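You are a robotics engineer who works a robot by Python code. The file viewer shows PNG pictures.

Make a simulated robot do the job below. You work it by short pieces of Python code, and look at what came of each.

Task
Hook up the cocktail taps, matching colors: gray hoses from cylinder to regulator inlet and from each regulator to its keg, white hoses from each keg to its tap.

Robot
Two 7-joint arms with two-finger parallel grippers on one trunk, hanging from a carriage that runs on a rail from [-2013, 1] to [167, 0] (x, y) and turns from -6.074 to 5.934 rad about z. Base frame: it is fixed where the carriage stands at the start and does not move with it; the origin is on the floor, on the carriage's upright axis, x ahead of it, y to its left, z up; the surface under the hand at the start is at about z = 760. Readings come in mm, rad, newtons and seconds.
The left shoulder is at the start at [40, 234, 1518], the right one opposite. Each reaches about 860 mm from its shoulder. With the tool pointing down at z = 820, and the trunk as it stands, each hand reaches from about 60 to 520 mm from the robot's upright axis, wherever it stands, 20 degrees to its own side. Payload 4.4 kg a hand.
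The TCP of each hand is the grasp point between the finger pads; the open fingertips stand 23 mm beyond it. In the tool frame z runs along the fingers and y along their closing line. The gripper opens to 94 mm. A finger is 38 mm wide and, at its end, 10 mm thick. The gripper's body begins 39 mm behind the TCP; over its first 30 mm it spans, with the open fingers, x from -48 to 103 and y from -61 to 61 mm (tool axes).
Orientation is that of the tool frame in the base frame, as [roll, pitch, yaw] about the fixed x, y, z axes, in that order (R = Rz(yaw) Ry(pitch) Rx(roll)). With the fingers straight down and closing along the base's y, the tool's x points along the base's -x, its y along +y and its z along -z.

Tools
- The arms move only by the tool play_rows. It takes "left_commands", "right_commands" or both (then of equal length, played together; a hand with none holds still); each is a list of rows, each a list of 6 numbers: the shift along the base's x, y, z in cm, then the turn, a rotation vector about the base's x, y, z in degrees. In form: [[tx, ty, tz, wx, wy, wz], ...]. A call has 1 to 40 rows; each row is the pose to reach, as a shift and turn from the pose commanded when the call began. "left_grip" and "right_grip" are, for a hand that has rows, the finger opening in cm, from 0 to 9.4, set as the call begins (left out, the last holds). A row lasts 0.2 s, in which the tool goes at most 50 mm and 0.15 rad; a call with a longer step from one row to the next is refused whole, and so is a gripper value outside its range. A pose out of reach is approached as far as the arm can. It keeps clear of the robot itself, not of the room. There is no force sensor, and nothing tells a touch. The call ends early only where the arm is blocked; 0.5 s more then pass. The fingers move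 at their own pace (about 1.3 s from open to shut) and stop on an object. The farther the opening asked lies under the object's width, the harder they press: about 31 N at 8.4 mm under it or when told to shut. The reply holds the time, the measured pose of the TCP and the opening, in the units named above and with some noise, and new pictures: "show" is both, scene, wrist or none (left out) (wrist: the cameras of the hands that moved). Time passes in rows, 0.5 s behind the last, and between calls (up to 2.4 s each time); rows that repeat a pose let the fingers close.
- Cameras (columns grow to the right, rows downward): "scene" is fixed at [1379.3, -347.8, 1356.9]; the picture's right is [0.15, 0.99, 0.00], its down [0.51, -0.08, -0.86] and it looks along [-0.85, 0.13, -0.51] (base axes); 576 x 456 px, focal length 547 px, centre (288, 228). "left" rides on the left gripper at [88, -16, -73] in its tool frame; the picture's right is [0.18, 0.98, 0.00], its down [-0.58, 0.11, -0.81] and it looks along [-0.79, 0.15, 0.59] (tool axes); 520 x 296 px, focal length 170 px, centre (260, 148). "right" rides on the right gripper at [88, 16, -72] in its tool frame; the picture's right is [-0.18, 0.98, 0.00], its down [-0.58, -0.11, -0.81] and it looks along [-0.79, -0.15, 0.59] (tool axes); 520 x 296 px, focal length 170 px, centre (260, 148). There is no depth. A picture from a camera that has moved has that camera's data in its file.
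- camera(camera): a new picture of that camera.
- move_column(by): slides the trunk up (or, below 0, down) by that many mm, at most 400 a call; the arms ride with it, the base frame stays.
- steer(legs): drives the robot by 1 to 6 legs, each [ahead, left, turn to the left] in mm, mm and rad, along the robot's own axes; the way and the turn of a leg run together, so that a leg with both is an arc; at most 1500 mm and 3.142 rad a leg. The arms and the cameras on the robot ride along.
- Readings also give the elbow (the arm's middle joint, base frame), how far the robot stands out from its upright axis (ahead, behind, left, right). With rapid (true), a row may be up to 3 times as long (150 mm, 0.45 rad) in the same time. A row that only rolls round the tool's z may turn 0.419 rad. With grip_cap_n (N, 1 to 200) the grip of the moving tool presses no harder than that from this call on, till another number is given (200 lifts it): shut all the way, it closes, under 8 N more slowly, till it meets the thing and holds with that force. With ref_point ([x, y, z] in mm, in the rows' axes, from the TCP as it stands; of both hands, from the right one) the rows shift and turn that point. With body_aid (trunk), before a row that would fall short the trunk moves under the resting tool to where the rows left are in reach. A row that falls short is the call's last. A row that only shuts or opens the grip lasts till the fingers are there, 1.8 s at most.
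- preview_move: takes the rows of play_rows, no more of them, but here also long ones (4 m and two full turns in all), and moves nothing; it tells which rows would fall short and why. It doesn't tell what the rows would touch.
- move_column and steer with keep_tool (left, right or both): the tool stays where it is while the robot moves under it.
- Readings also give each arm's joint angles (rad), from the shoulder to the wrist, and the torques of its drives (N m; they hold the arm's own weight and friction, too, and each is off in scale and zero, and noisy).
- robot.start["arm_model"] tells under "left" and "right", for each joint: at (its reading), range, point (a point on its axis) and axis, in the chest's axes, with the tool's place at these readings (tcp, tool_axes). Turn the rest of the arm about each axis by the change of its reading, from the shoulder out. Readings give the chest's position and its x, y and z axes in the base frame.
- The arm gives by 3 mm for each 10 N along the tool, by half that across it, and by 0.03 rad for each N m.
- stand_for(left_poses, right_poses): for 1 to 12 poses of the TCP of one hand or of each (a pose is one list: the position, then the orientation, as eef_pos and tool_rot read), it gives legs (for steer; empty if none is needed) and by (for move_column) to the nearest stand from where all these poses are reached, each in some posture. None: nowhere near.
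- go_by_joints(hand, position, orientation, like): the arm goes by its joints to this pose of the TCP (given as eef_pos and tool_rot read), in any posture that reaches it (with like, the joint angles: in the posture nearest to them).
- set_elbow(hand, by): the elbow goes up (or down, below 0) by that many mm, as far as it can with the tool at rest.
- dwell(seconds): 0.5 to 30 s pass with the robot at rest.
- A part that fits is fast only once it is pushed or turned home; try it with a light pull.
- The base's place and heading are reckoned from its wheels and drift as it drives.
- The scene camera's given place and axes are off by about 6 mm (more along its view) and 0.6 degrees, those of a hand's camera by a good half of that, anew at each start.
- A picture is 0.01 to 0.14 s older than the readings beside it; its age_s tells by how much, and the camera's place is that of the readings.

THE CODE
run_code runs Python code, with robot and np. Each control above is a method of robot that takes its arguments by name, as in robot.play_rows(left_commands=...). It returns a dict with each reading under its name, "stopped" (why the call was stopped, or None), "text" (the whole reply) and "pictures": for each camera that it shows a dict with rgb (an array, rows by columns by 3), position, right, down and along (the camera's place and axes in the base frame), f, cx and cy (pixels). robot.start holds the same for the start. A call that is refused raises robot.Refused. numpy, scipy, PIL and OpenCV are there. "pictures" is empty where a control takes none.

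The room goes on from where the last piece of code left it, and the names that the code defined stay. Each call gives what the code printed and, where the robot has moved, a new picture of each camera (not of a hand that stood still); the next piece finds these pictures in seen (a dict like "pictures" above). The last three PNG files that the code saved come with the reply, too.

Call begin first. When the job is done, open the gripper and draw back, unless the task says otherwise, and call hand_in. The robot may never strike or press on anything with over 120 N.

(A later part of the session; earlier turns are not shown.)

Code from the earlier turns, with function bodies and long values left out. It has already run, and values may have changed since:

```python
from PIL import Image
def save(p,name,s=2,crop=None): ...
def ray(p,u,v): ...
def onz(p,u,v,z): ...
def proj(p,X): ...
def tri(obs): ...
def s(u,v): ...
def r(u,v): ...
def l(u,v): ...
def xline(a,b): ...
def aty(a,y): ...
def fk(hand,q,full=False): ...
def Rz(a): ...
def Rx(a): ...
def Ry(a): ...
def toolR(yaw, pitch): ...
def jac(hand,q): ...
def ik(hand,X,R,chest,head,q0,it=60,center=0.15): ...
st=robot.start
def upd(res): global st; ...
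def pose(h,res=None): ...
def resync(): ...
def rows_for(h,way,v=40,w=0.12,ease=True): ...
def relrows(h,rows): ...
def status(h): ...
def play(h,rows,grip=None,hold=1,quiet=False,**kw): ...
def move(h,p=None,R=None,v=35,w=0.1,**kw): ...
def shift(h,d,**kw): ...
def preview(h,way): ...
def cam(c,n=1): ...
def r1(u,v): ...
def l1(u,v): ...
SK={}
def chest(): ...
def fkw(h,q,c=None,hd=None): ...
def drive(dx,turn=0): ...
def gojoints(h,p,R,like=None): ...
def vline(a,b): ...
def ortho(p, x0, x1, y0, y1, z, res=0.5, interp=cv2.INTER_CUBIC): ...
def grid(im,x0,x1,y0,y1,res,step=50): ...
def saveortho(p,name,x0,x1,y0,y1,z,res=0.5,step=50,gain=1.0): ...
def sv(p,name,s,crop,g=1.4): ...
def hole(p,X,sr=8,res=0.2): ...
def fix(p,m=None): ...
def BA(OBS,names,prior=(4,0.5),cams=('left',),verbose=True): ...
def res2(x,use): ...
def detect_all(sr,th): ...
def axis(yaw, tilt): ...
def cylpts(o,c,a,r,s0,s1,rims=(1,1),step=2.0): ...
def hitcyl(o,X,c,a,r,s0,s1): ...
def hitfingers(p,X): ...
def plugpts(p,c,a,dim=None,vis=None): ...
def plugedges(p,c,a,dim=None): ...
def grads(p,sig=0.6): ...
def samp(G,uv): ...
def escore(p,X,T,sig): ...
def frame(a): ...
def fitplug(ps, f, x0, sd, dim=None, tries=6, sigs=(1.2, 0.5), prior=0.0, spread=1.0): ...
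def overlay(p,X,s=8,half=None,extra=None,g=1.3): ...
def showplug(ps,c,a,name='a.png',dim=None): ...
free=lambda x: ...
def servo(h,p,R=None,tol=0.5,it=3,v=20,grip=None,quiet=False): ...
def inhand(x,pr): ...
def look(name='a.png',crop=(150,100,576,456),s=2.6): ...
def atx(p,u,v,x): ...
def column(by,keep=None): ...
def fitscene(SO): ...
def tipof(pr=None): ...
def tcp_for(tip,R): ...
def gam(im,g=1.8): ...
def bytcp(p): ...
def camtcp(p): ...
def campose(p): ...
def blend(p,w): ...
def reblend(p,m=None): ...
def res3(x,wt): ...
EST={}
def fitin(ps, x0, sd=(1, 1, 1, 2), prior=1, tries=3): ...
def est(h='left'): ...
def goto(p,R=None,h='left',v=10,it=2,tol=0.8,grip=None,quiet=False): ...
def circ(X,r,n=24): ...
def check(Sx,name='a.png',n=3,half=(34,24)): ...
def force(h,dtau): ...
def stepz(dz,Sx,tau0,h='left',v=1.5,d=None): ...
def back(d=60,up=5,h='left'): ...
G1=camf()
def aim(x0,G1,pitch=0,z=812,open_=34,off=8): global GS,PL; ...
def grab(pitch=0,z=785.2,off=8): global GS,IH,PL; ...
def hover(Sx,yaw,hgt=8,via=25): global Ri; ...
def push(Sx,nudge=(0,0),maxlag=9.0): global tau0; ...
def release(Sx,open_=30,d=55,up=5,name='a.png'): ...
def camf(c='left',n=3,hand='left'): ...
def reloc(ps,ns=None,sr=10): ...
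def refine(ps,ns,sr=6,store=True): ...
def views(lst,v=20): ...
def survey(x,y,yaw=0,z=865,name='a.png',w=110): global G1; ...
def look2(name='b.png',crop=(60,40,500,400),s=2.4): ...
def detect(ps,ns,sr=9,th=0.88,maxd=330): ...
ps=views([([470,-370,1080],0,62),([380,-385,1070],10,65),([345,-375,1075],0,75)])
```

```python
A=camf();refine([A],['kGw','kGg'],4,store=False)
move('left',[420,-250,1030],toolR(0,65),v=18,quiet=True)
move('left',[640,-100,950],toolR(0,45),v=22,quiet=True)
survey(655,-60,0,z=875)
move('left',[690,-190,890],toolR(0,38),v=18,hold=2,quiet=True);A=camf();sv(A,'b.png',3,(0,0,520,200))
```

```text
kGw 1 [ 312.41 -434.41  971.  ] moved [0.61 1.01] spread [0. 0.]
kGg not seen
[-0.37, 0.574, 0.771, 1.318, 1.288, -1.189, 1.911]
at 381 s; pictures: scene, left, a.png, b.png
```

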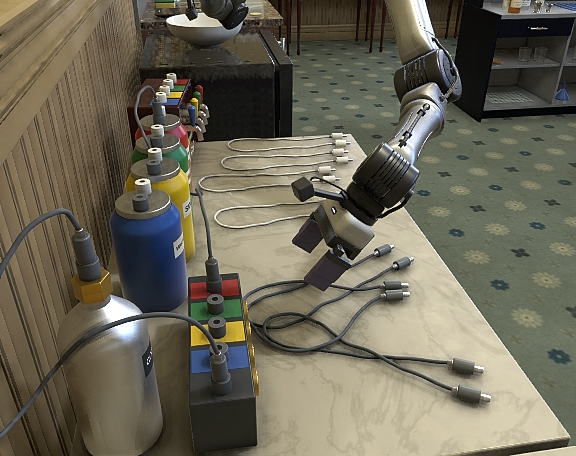

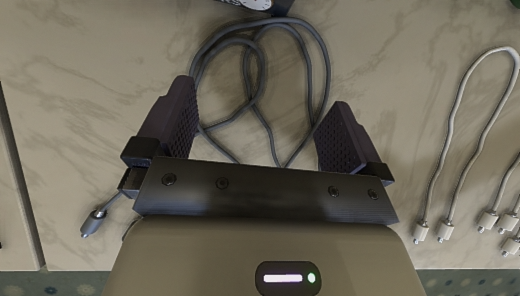

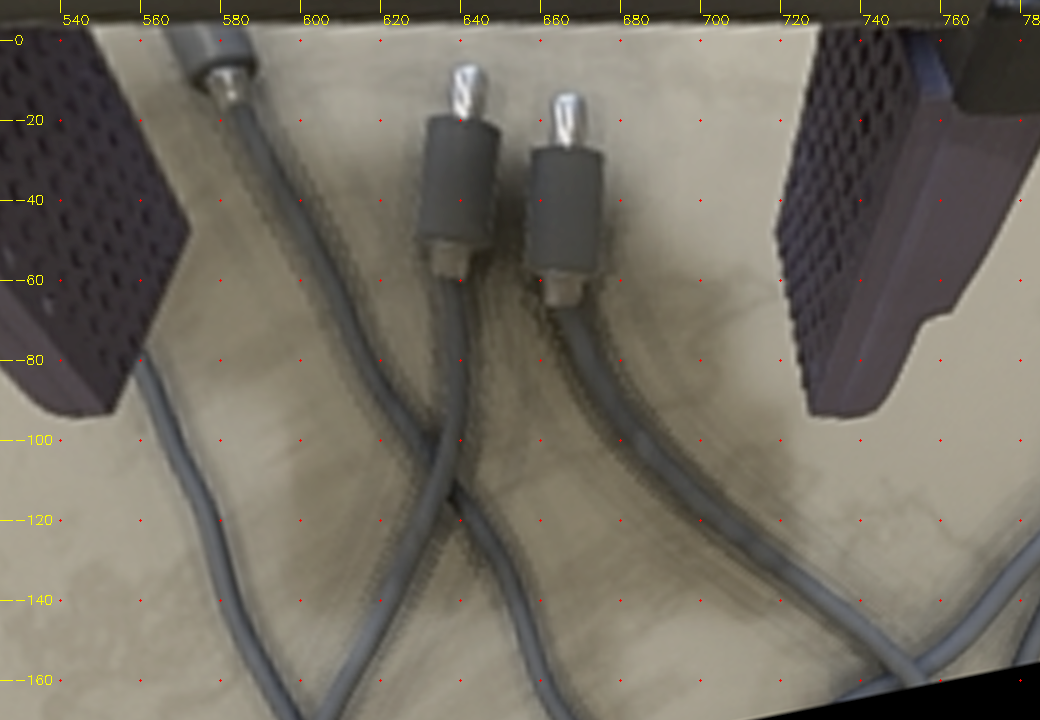

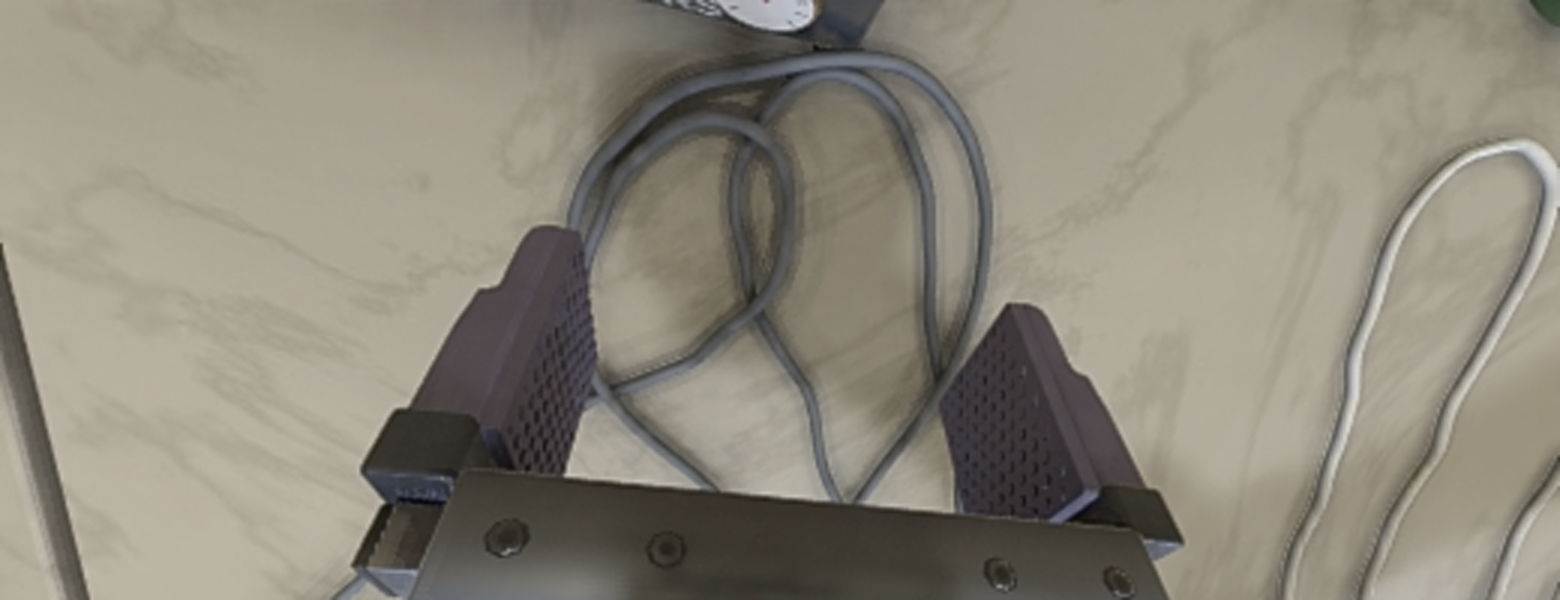

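```python
move('left',[630,-45,850],toolR(-3,0),v=15,grip=50,quiet=True)
goto([623.5,-42,812],v=6,quiet=True)
G2=camf();GS=[G1,G2]
Pa,v=fitplug(GS,free,[640,-35,769.5,-4,1],[1.5,1.5,1,3,3],prior=0.5,tries=3);Pb,v2=fitplug(GS,free,[666.5,-42.5,769.5,-2,1],[1.5,1.5,1,3,3],prior=0.5,tries=3);print(Pa,v,Pb,v2)
xm=(Pa[0]+Pb[0])/2
goto([xm-30,-41,803],v=4,quiet=True)
shift('left',[0,0,797.5-est()[0][2]],v=2,hold=2)
shift('left',[20,0,0],v=2.5,hold=3)
shift('left',[-4,0,20],v=5,quiet=True)
survey(650,-55,0,z=860)
```

```text
[639.16 -36.56 769.86  -7.61   4.51] -4.367087700698809 [665.92 -43.69 769.53  -4.58   4.06] -4.058511050822563
left at [622.9 -42.9 799.6] err [ 0.31 -1.25  0.02] rot err [-0.01 -0.15  0.18] grip 50.1 q [-0.344, 0.691, 0.375, 1.3, 0.791, -1.279, 2.325] elb [395.1, 163.6, 1076.8] chest z 1349.7
left at [644.  -43.4 802.1] err [ 1.41 -1.75  2.52] rot err [-0.31 -0.42  0.18] grip 50.2 q [-0.302, 0.714, 0.374, 1.227, 0.805, -1.271, 2.279] elb [405.5, 151.0, 1080.4] chest z 1349.7
[-0.396, 0.572, 0.745, 1.307, 1.314, -1.141, 1.895]
at 395 s; pictures: scene, left, a.png
```

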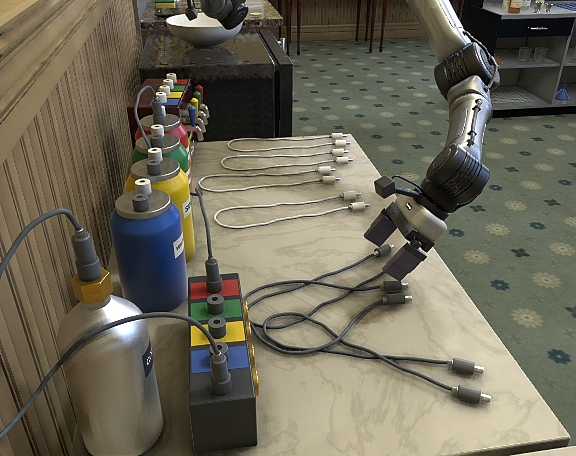

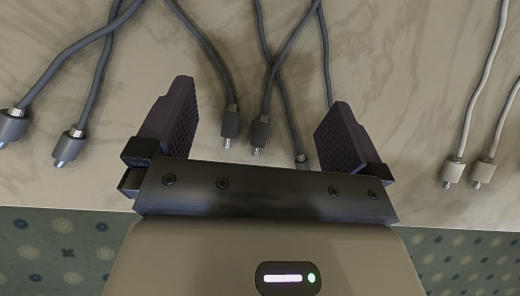

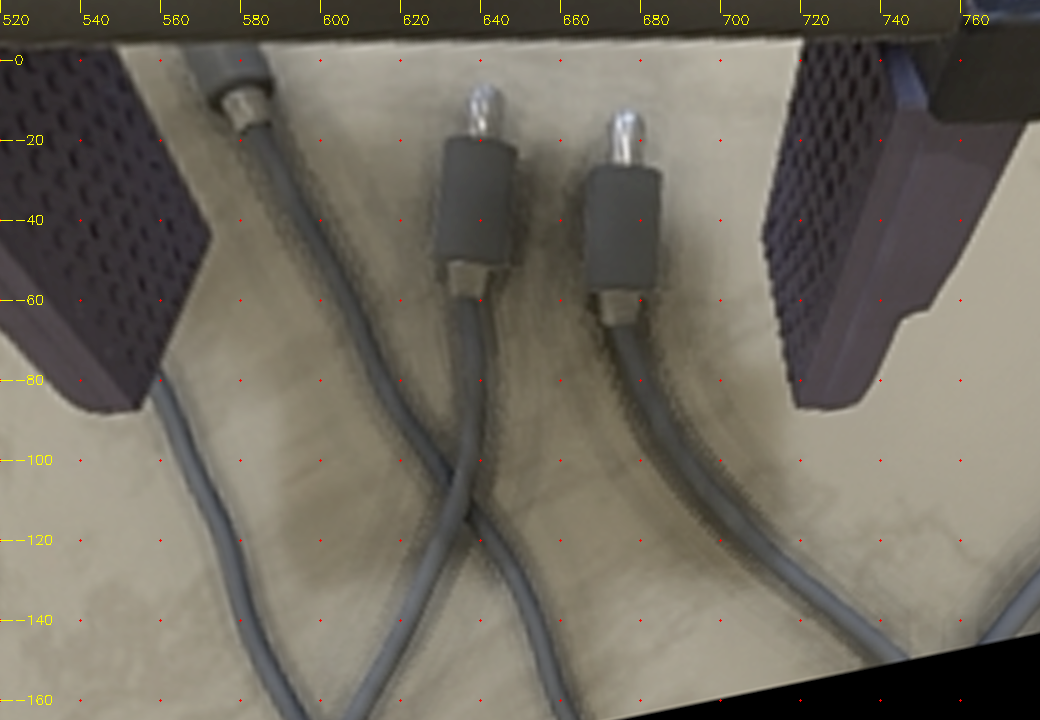

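```python
aim([639,-35.5,769.3,-5,1],G1,open_=27)
im=Image.open('a.png').copy()
grab(off=9)
im.save('b.png')
```

```text
plug [639.24 -37.01 770.59  -5.68   3.47] -4.29 q [-0.328, 0.73, 0.37, 1.283, 0.82, -1.293, 2.264]
at [638.15 -44.35 785.19] plug before closing, tool frame [-6.34 -0.4  12.79] tilt 4.5 skew 0.9
grip 17.5
IH [-6.15 -0.51 12.58  3.71] -4.13
at 405 s; pictures: scene, left, a.png, b.png
```

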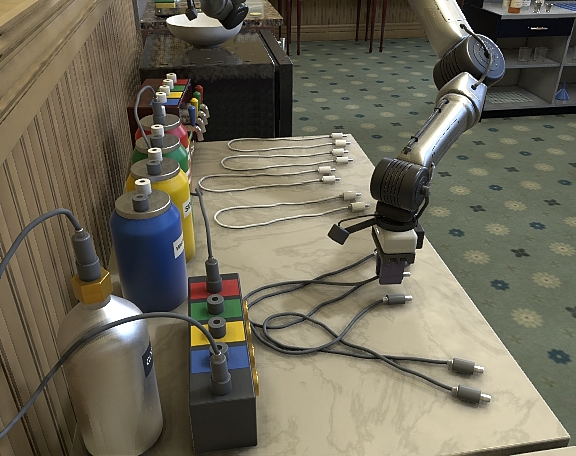

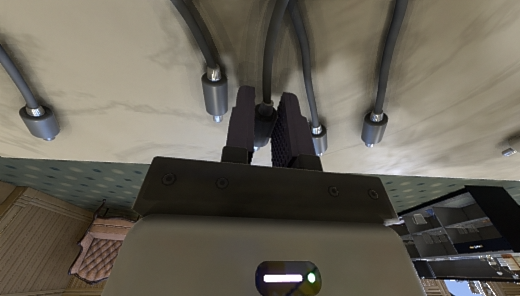

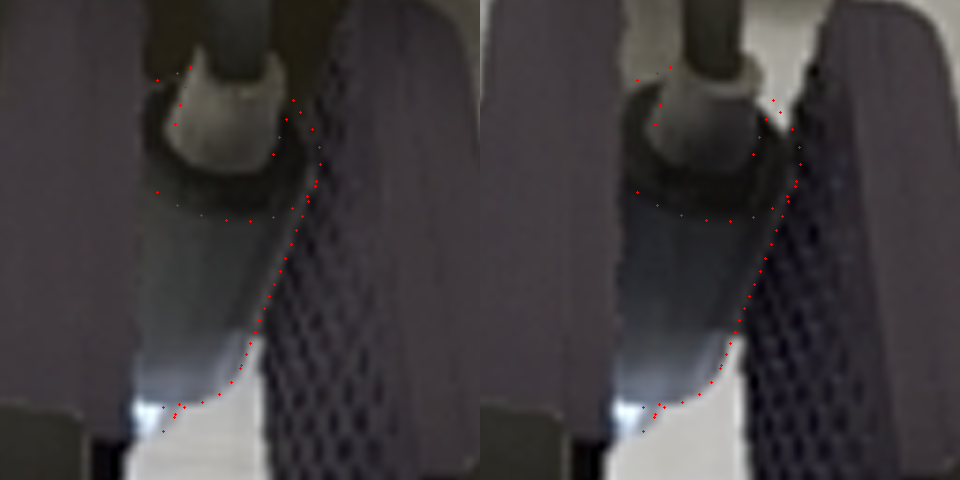

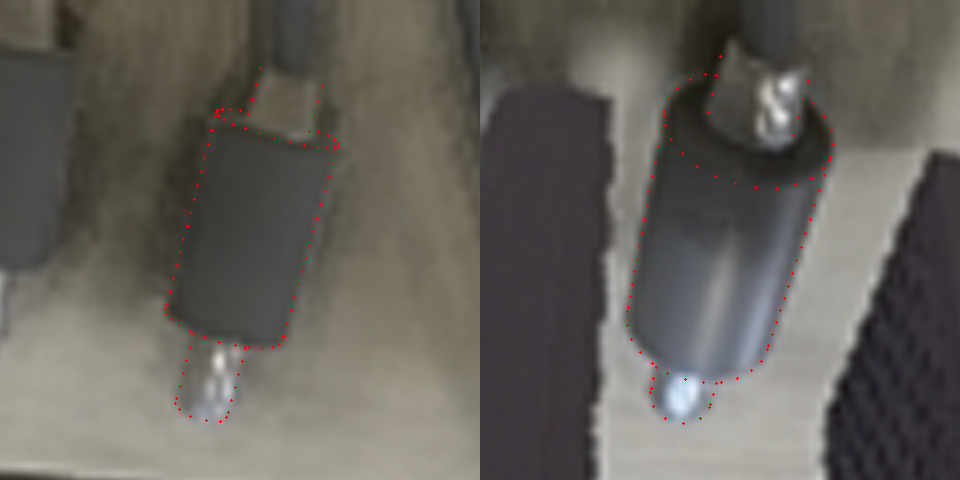

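```python
def flatfit(show='a.png'):
    G4,G5,G6=GS;pp,RR=G4['est']
    zt=pp[2]-769.2;up=RR.T@np.array([0,0,-1.]);tl=-np.degrees(np.arctan2(-up[0],up[2]))
    best=None
    for x0 in (-6,-8,-10,-12):
        x,v=fitin([G5,G6],[x0,-0.4,zt,tl],sd=(1.5,0.3,0.4,0.3),prior=4,tries=1)
        if best is None or v<best[1]: best=(x,v)
    x,v=fitin([G5,G6],best[0],sd=(0.3,0.1,0.1,0.1),prior=4,tries=1)
    if show!='a.png': Image.open('a.png').save(show)
    print('flat: zt',round(zt,1),'tl',round(tl,1),'->',x,round(v,2));return x
IHf=flatfit()
```

```text
flat: zt 16.0 tl -0.1 -> [-10.49  -0.23  16.02  -0.03] -3.92
at 405 s; pictures: a.png
```

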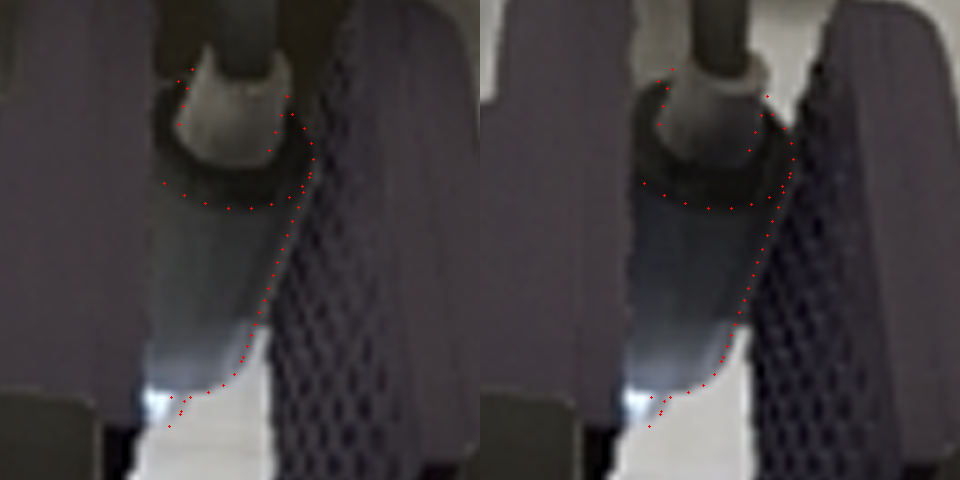

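```python
IH=np.array([-10.2,-0.3,15.8,0.3])
def sidecheck(name='a.png'):
    est();B=camf('scene',4);pp,RR=EST['left'];c_,a_=inhand(IH,EST['left']);w=st['left_grip_width']
    E=plugedges(B,c_,a_)[0]
    F=np.array([[x_,-(w/2+5),23] for x_ in np.linspace(-19,19,12)]+[[-19,-(w/2+9),z_] for z_ in np.linspace(3,23,7)])@RR.T+pp
    Image.fromarray(overlay(B,E,half=22,extra=F,g=1.3)).resize((800,800),Image.BICUBIC).save(name)
move('left',[630,-90,900],toolR(0,30),v=14,quiet=True)
move('left',[600,-180,1000],toolR(5,89),v=12,hold=3,quiet=True)
sidecheck();look2()
```

```text
at 410 s; pictures: scene, left, a.png, b.png
```

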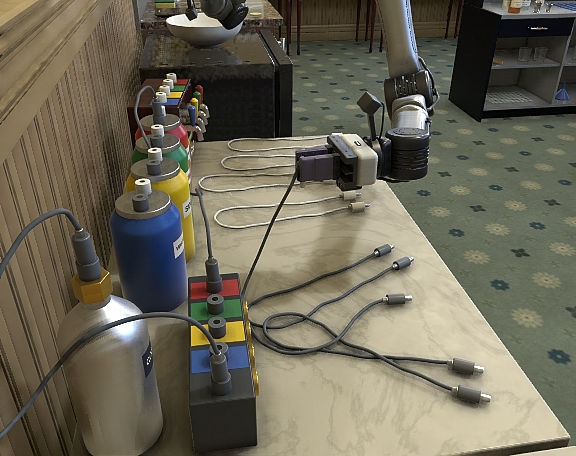

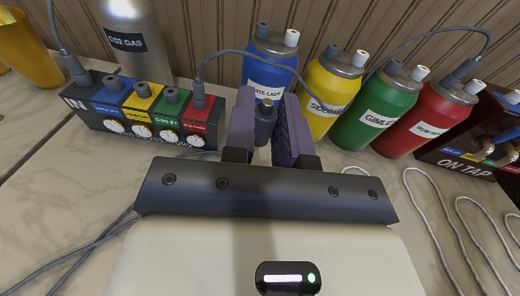

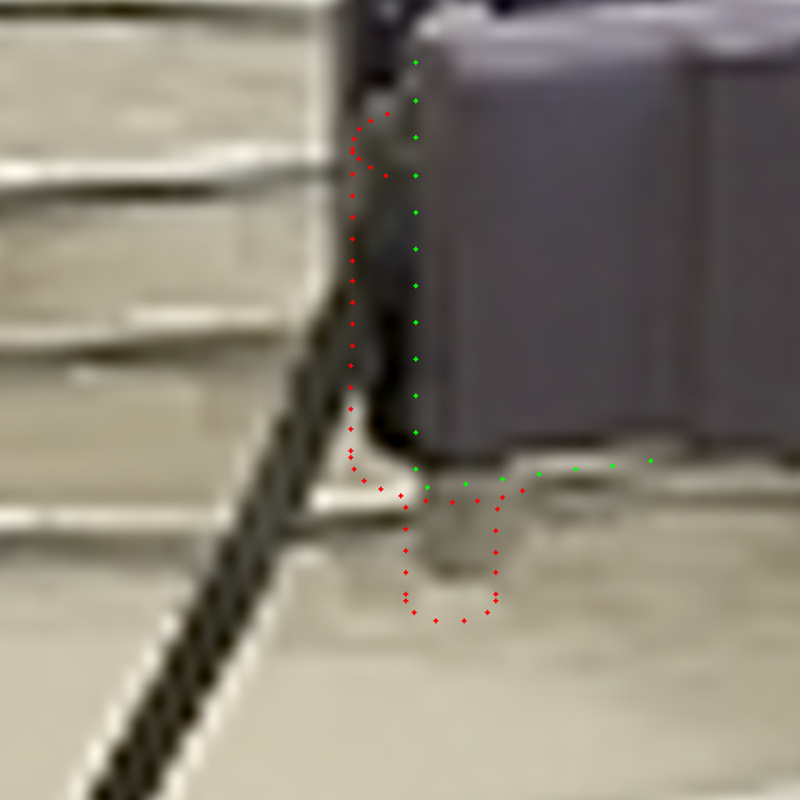

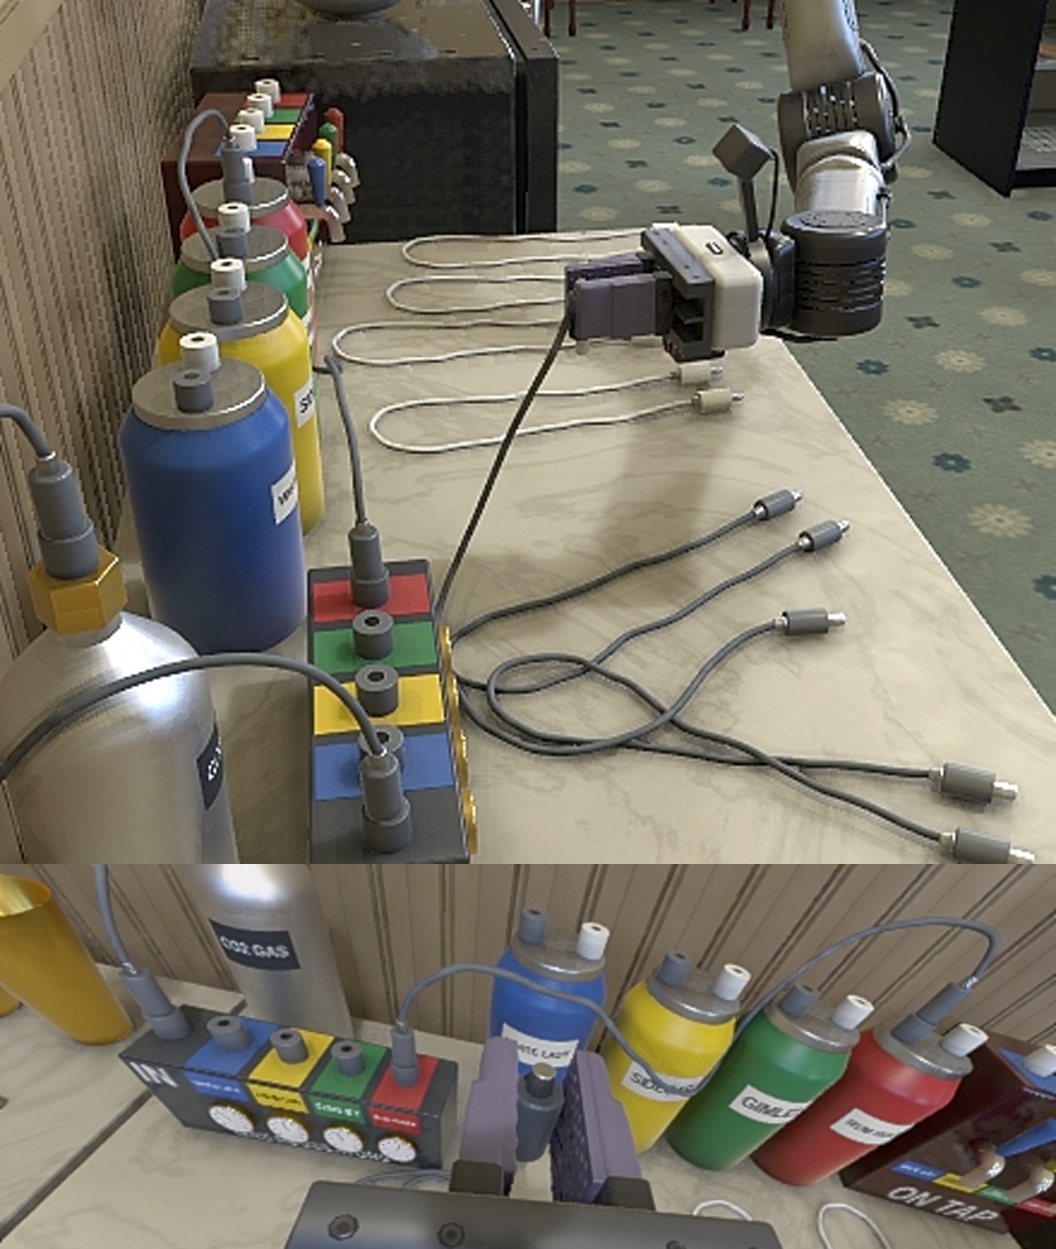

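```python
B0=cam('scene',4);t0_=np.array(st['left_joint torques'])
move('left',[600,-180,960],toolR(5,60),v=5,w=0.05,hold=3)
print(force('left',np.array(st['left_joint torques'])-t0_))
B1=cam('scene',4);A=cam('left',3)
save(np.hstack([gam(B0['rgb'][130:370,220:380],1.3),gam(B1['rgb'][130:370,220:380],1.3)]),'a.png',4.4)
sv(A,'b.png',4,(130,0,400,190))
```

```text
left at [ 601.5 -178.3  959.7] err [ 1.5  1.7 -0.3] rot err [ 0.03 -0.22  0.01] grip 17.5 q [-0.295, 0.422, 0.749, 1.663, 1.347, -1.03, 2.122] elb [320.4, 148.6, 1025.8] chest z 1348.4
[2.41 3.44 1.81]
at 413 s; pictures: scene, left, a.png, b.png
```

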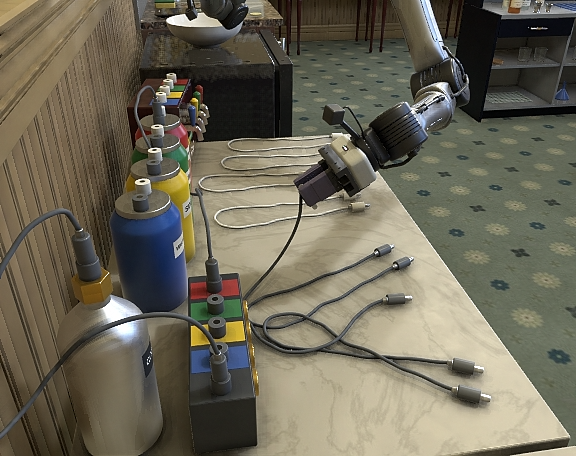

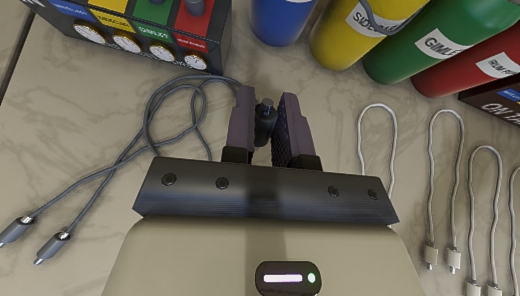

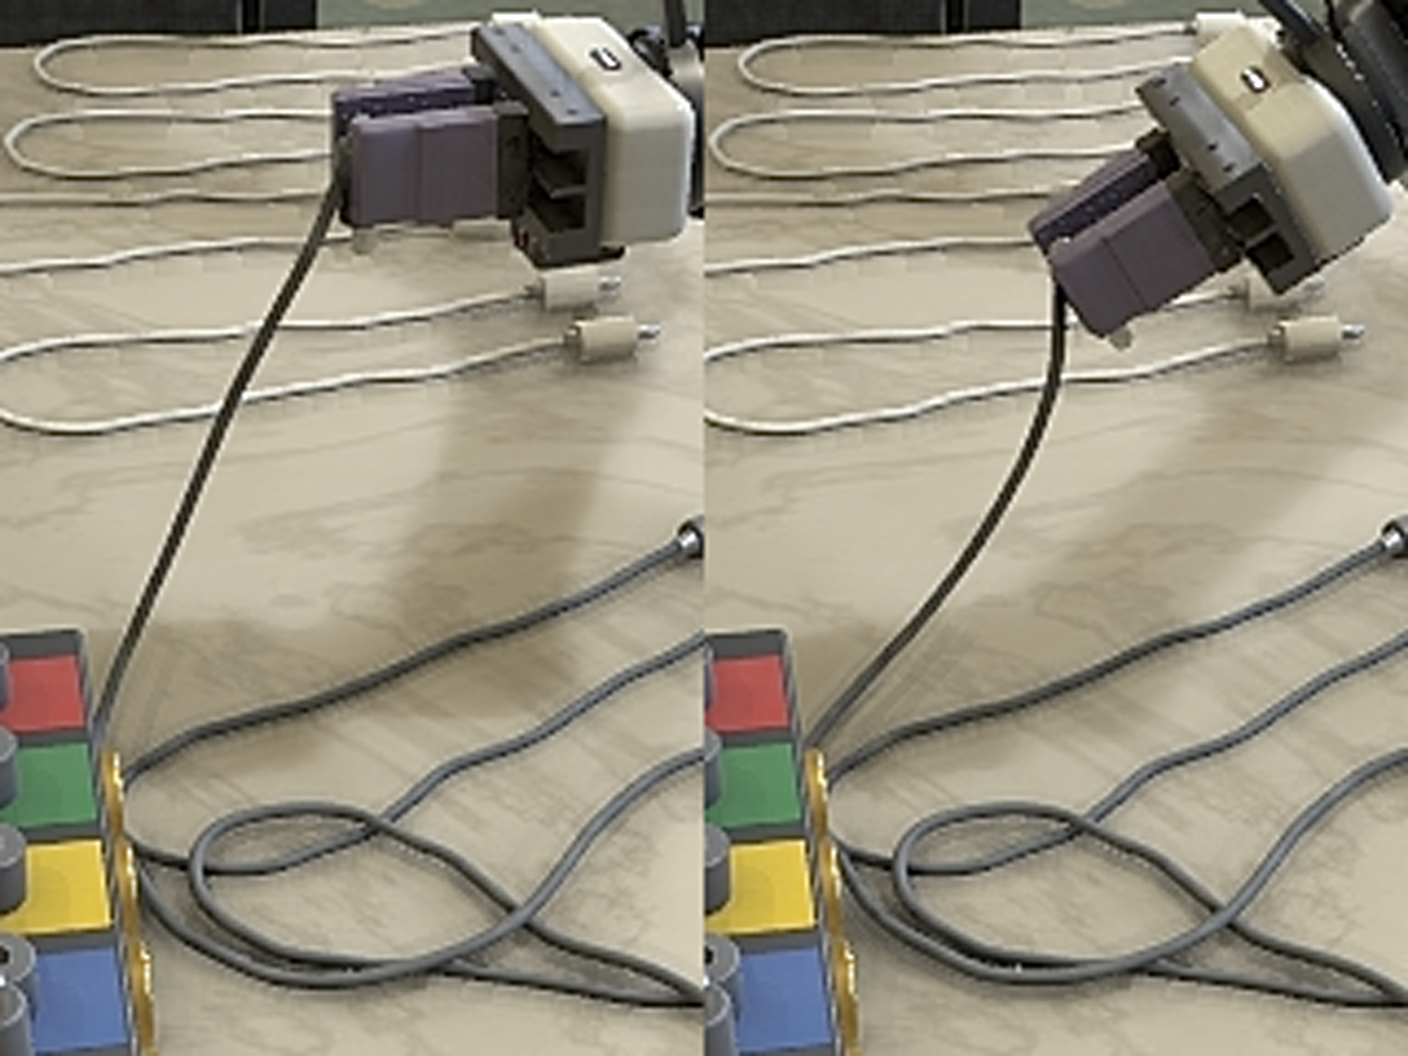

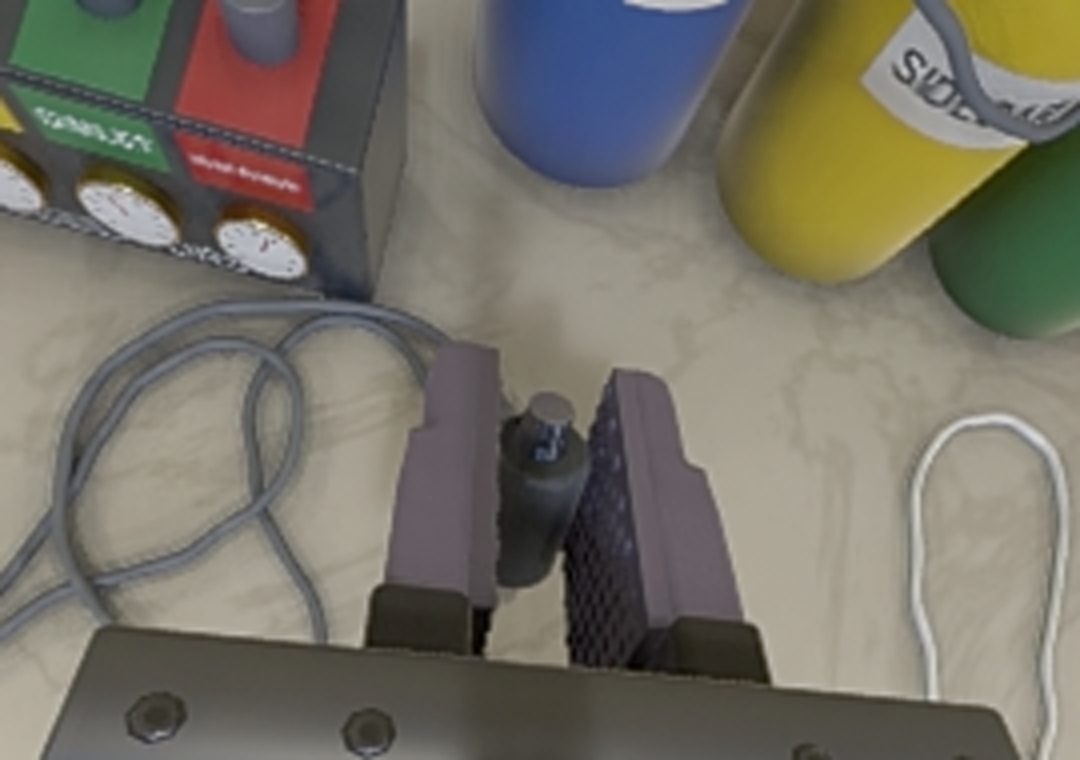

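```python
move('left',[615,-90,860],toolR(0,0),v=8,w=0.08,hold=3,quiet=True)
B0=cam('scene',2)
move('left',[590,-170,1020],toolR(10,25),v=10,w=0.06,hold=2)
B1=cam('scene',2)
save(np.hstack([gam(B0['rgb'][90:370,220:440],1.3),gam(B1['rgb'][90:370,220:440],1.3)]),'a.png',3.3)
```

```text
left at [ 591.5 -167.5 1019.9] err [ 1.5  2.5 -0.1] rot err [ 0.02 -0.03 -0.03] grip 17.5 q [-0.3, 0.681, 0.634, 1.894, 0.934, -1.517, 2.796] elb [397.6, 154.9, 1072.5] chest z 1348.2
at 422 s; pictures: scene, left, a.png
```

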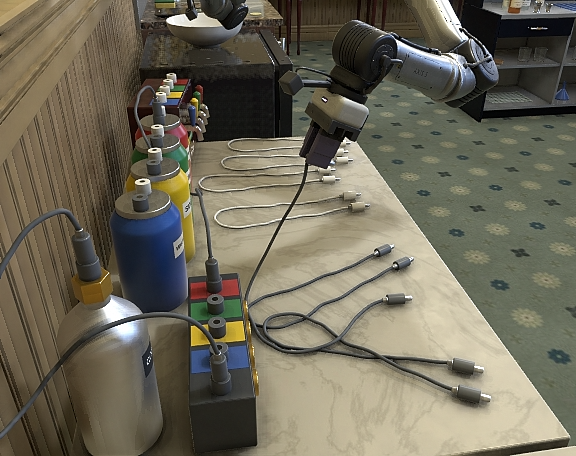

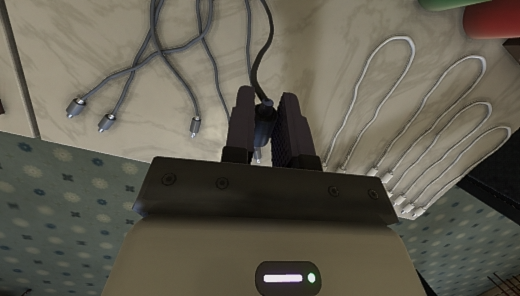

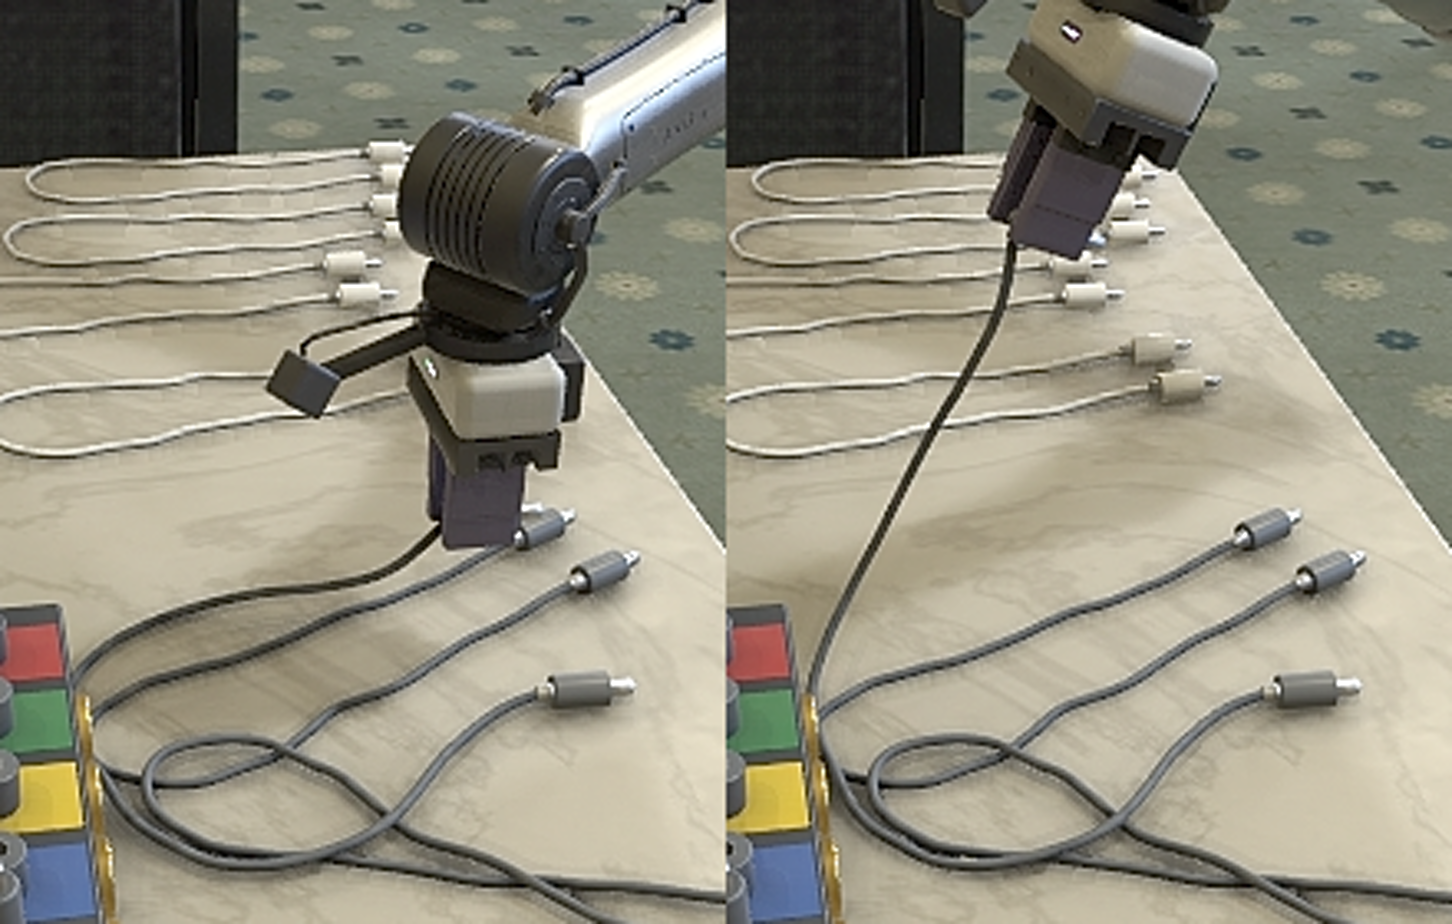

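```python
move('left',[500,-260,1080],toolR(15,55),v=10,w=0.06,quiet=True)
move('left',[420,-340,1085],toolR(22,80),v=8,w=0.06,hold=2)
look2('a.png')
move('left',[385,-405,1065],toolR(25,89),v=6,w=0.06,hold=2)
look2('b.png')
```

```text
left at [ 420.4 -338.1 1084.6] err [ 0.4  1.9 -0.4] rot err [ 0.21 -0.03  0.13] grip 17.5 q [-0.04, -0.166, 0.506, 2.218, 0.524, -0.848, 2.566] elb [134.4, 4.4, 977.8] chest z 1348.2
left at [ 383.5 -403.9 1064.4] err [-1.5  1.1 -0.6] rot err [ 0.13  0.03 -0.23] grip 17.5 q [-0.021, -0.213, 0.333, 2.032, 0.438, -0.471, 2.543] elb [114.8, -11.7, 980.2] chest z 1349.5
at 432 s; pictures: scene, left, a.png, b.png
```

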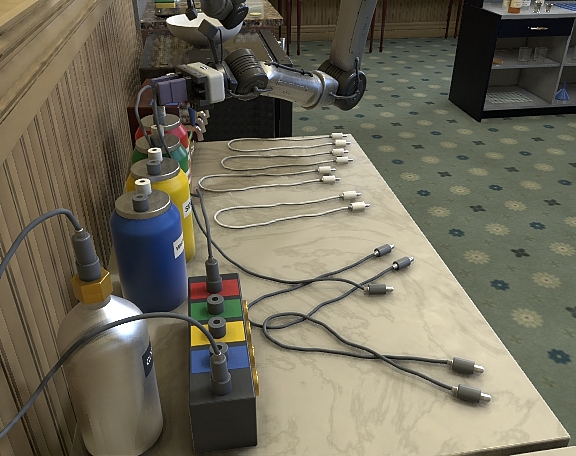

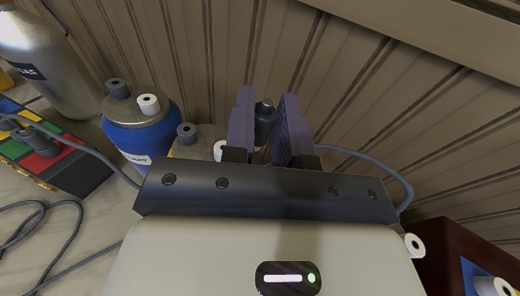

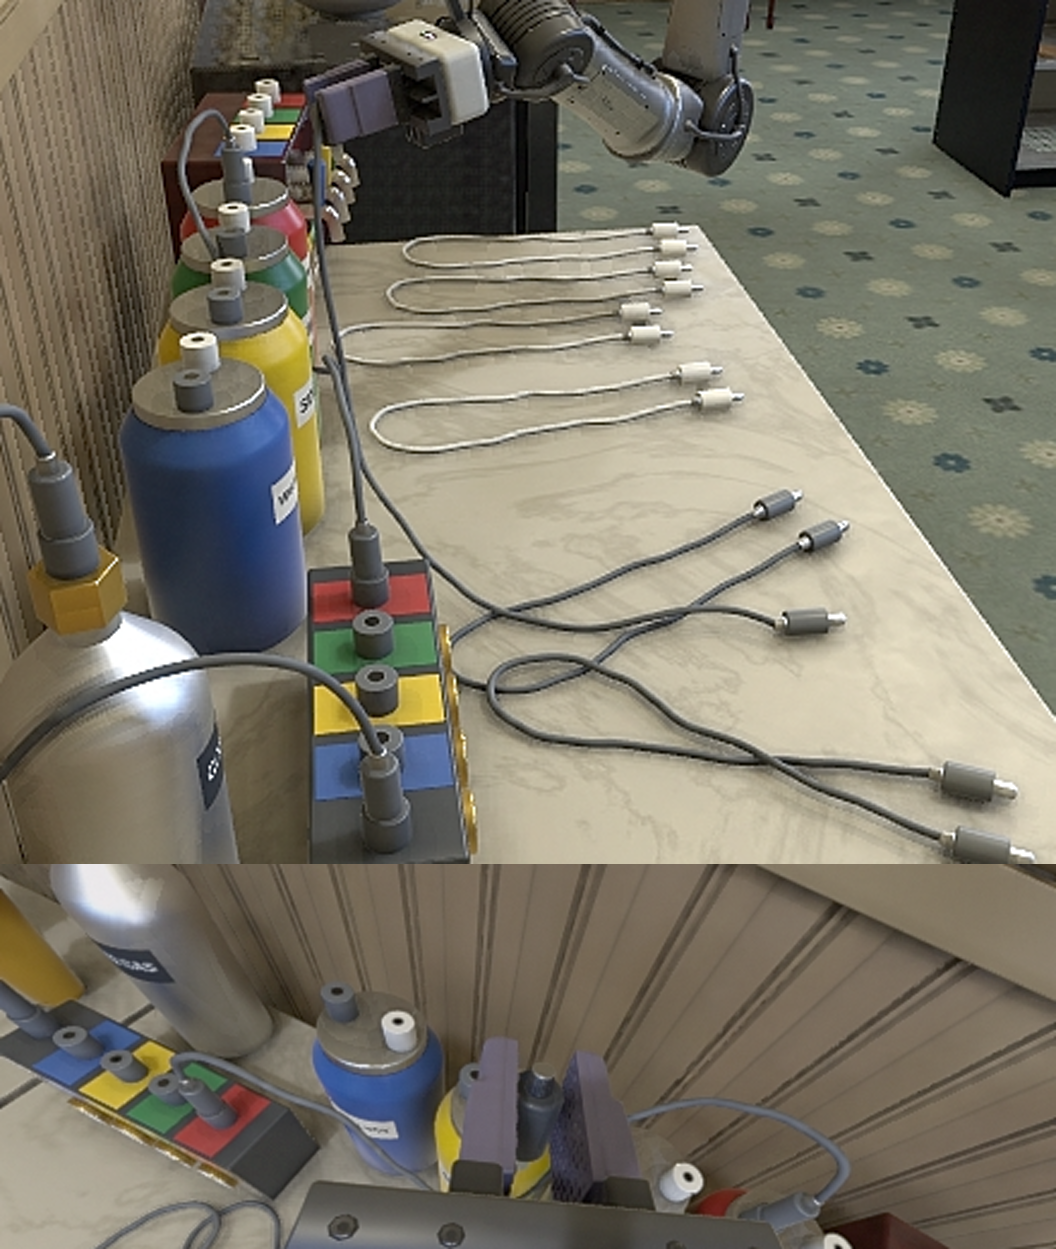

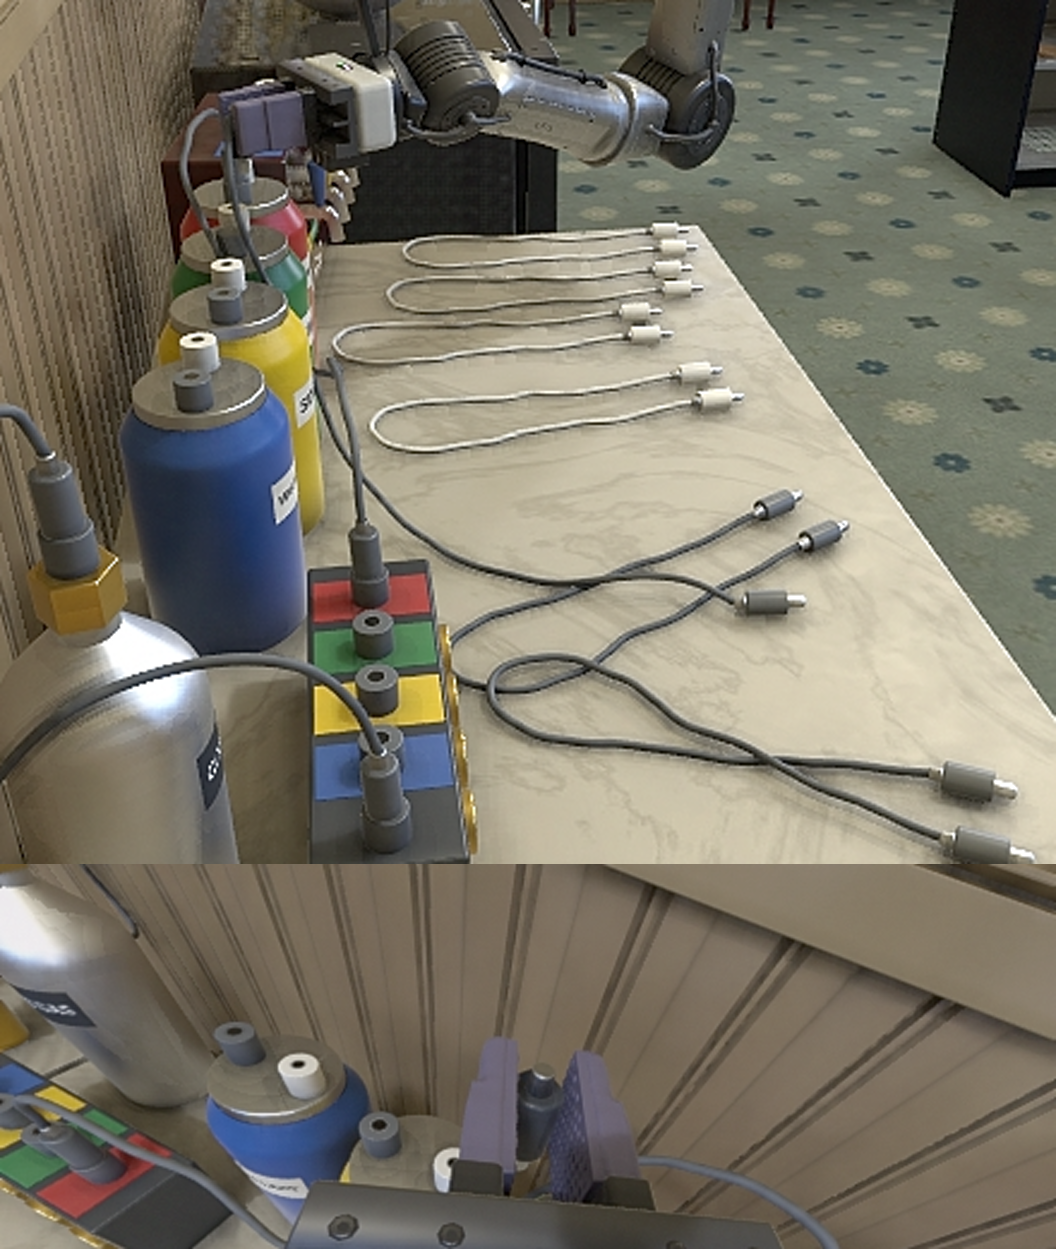

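```python
IH=np.array([-9.3,-0.3,15.3,0.5])
A,B=hover(SK['kGg'],22,hgt=9,via=25);look2()
```

```text
goto left at [ 360.23 -421.65 1018.36] miss [ 0.39 -0.44 -0.44] rot [0.07 0.06 0.2 ] grip 17.5 q [-0.059, -0.162, 0.237, 1.894, 0.525, -0.298, 2.491]
tip-socket (model) [ 0.4  -0.38  8.54] axis [-0.  0. -1.]
at 435 s; pictures: scene, left, a.png, b.png
```

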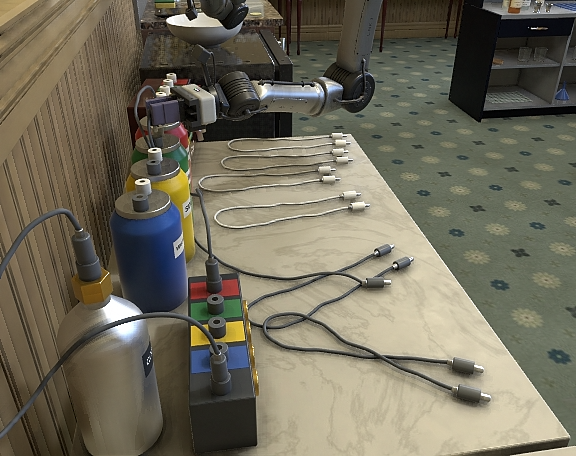

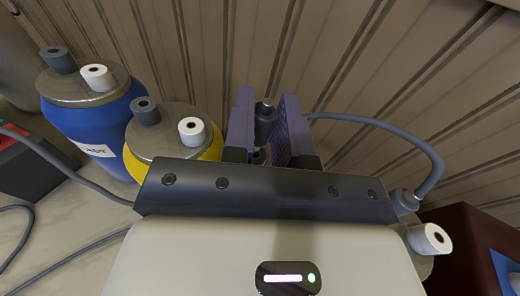

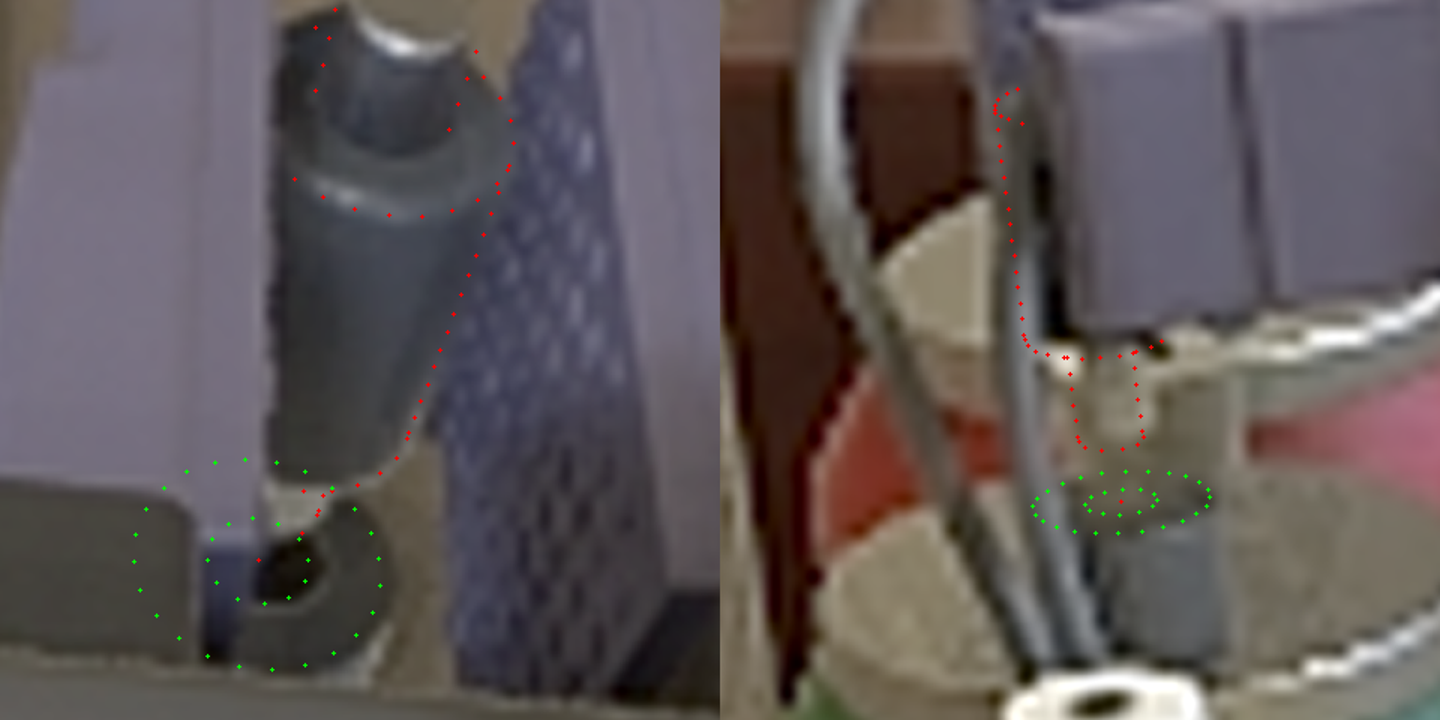

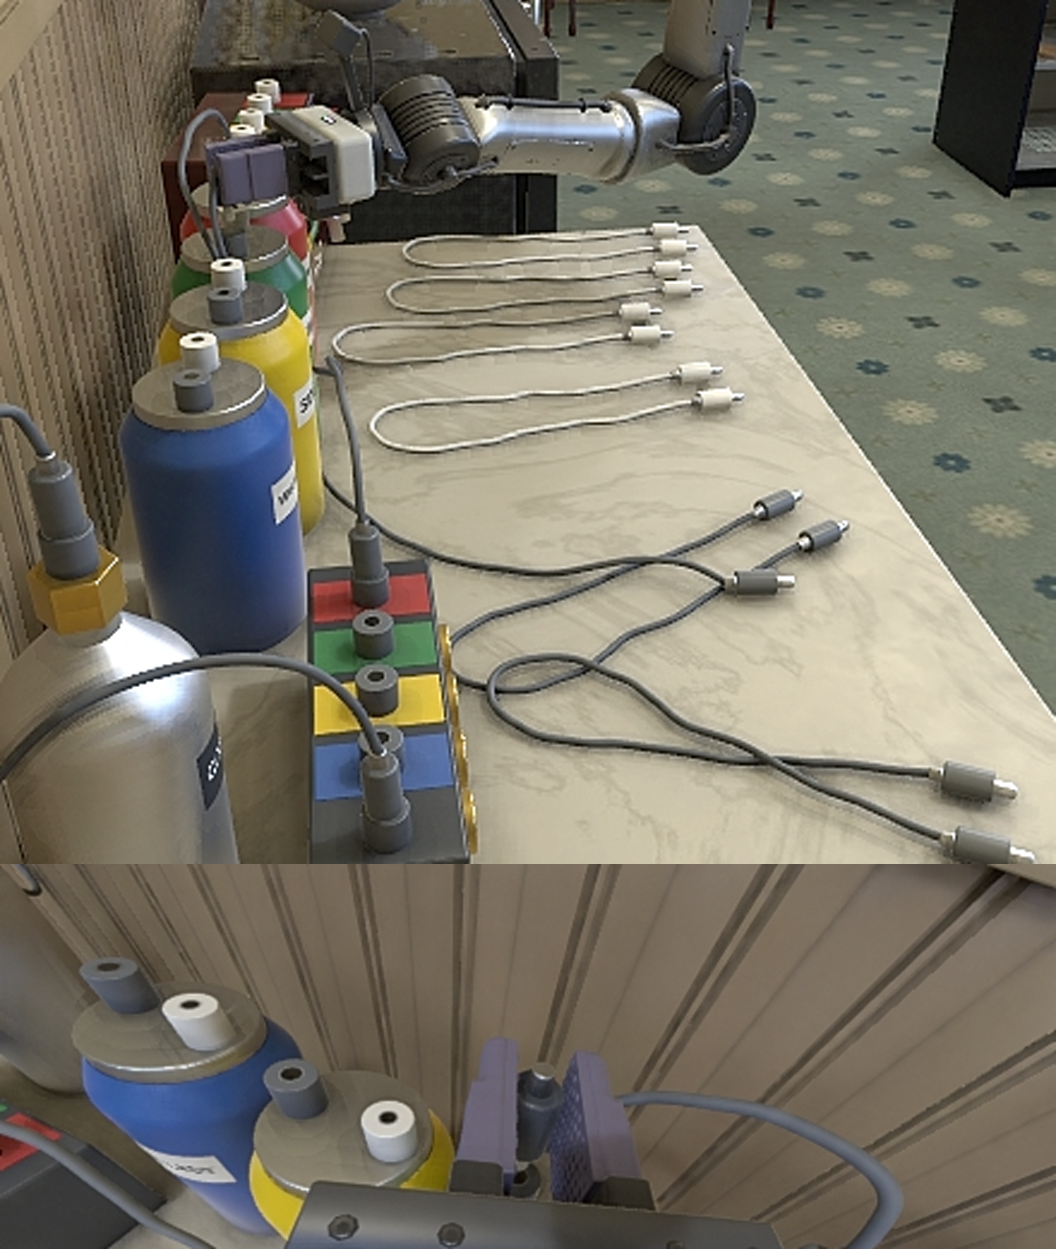

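```python
if push(SK['kGg'],(-1.1,0)): release(SK['kGg']);look2()
```

```text
push (tip z, lag, Fz) [(0.7, -0.0, 0), (-1.0, 0.2, 0), (-3.1, 0.1, 0), (-4.6, 0.6, 0), (-5.3, 2.0, -2), (-6.9, 2.3, -5), (-8.5, 2.7, -3), (-11.0, 2.2, -7), (-10.7, 4.4, -10), (-11.3, 5.8, -12), (-12.2, 6.9, -14), (-15.0, 6.2, -11), (-16.0, 7.0, -15), (-16.2, 8.9, -20), (-16.6, 10.4, -27)] tip [ -0.43  -0.65 -16.55]
pull [(-16.0, -2.5, 8), (-16.0, -4.0, 10)]
HELD
at 452 s; pictures: scene, left, a.png, b.png
```

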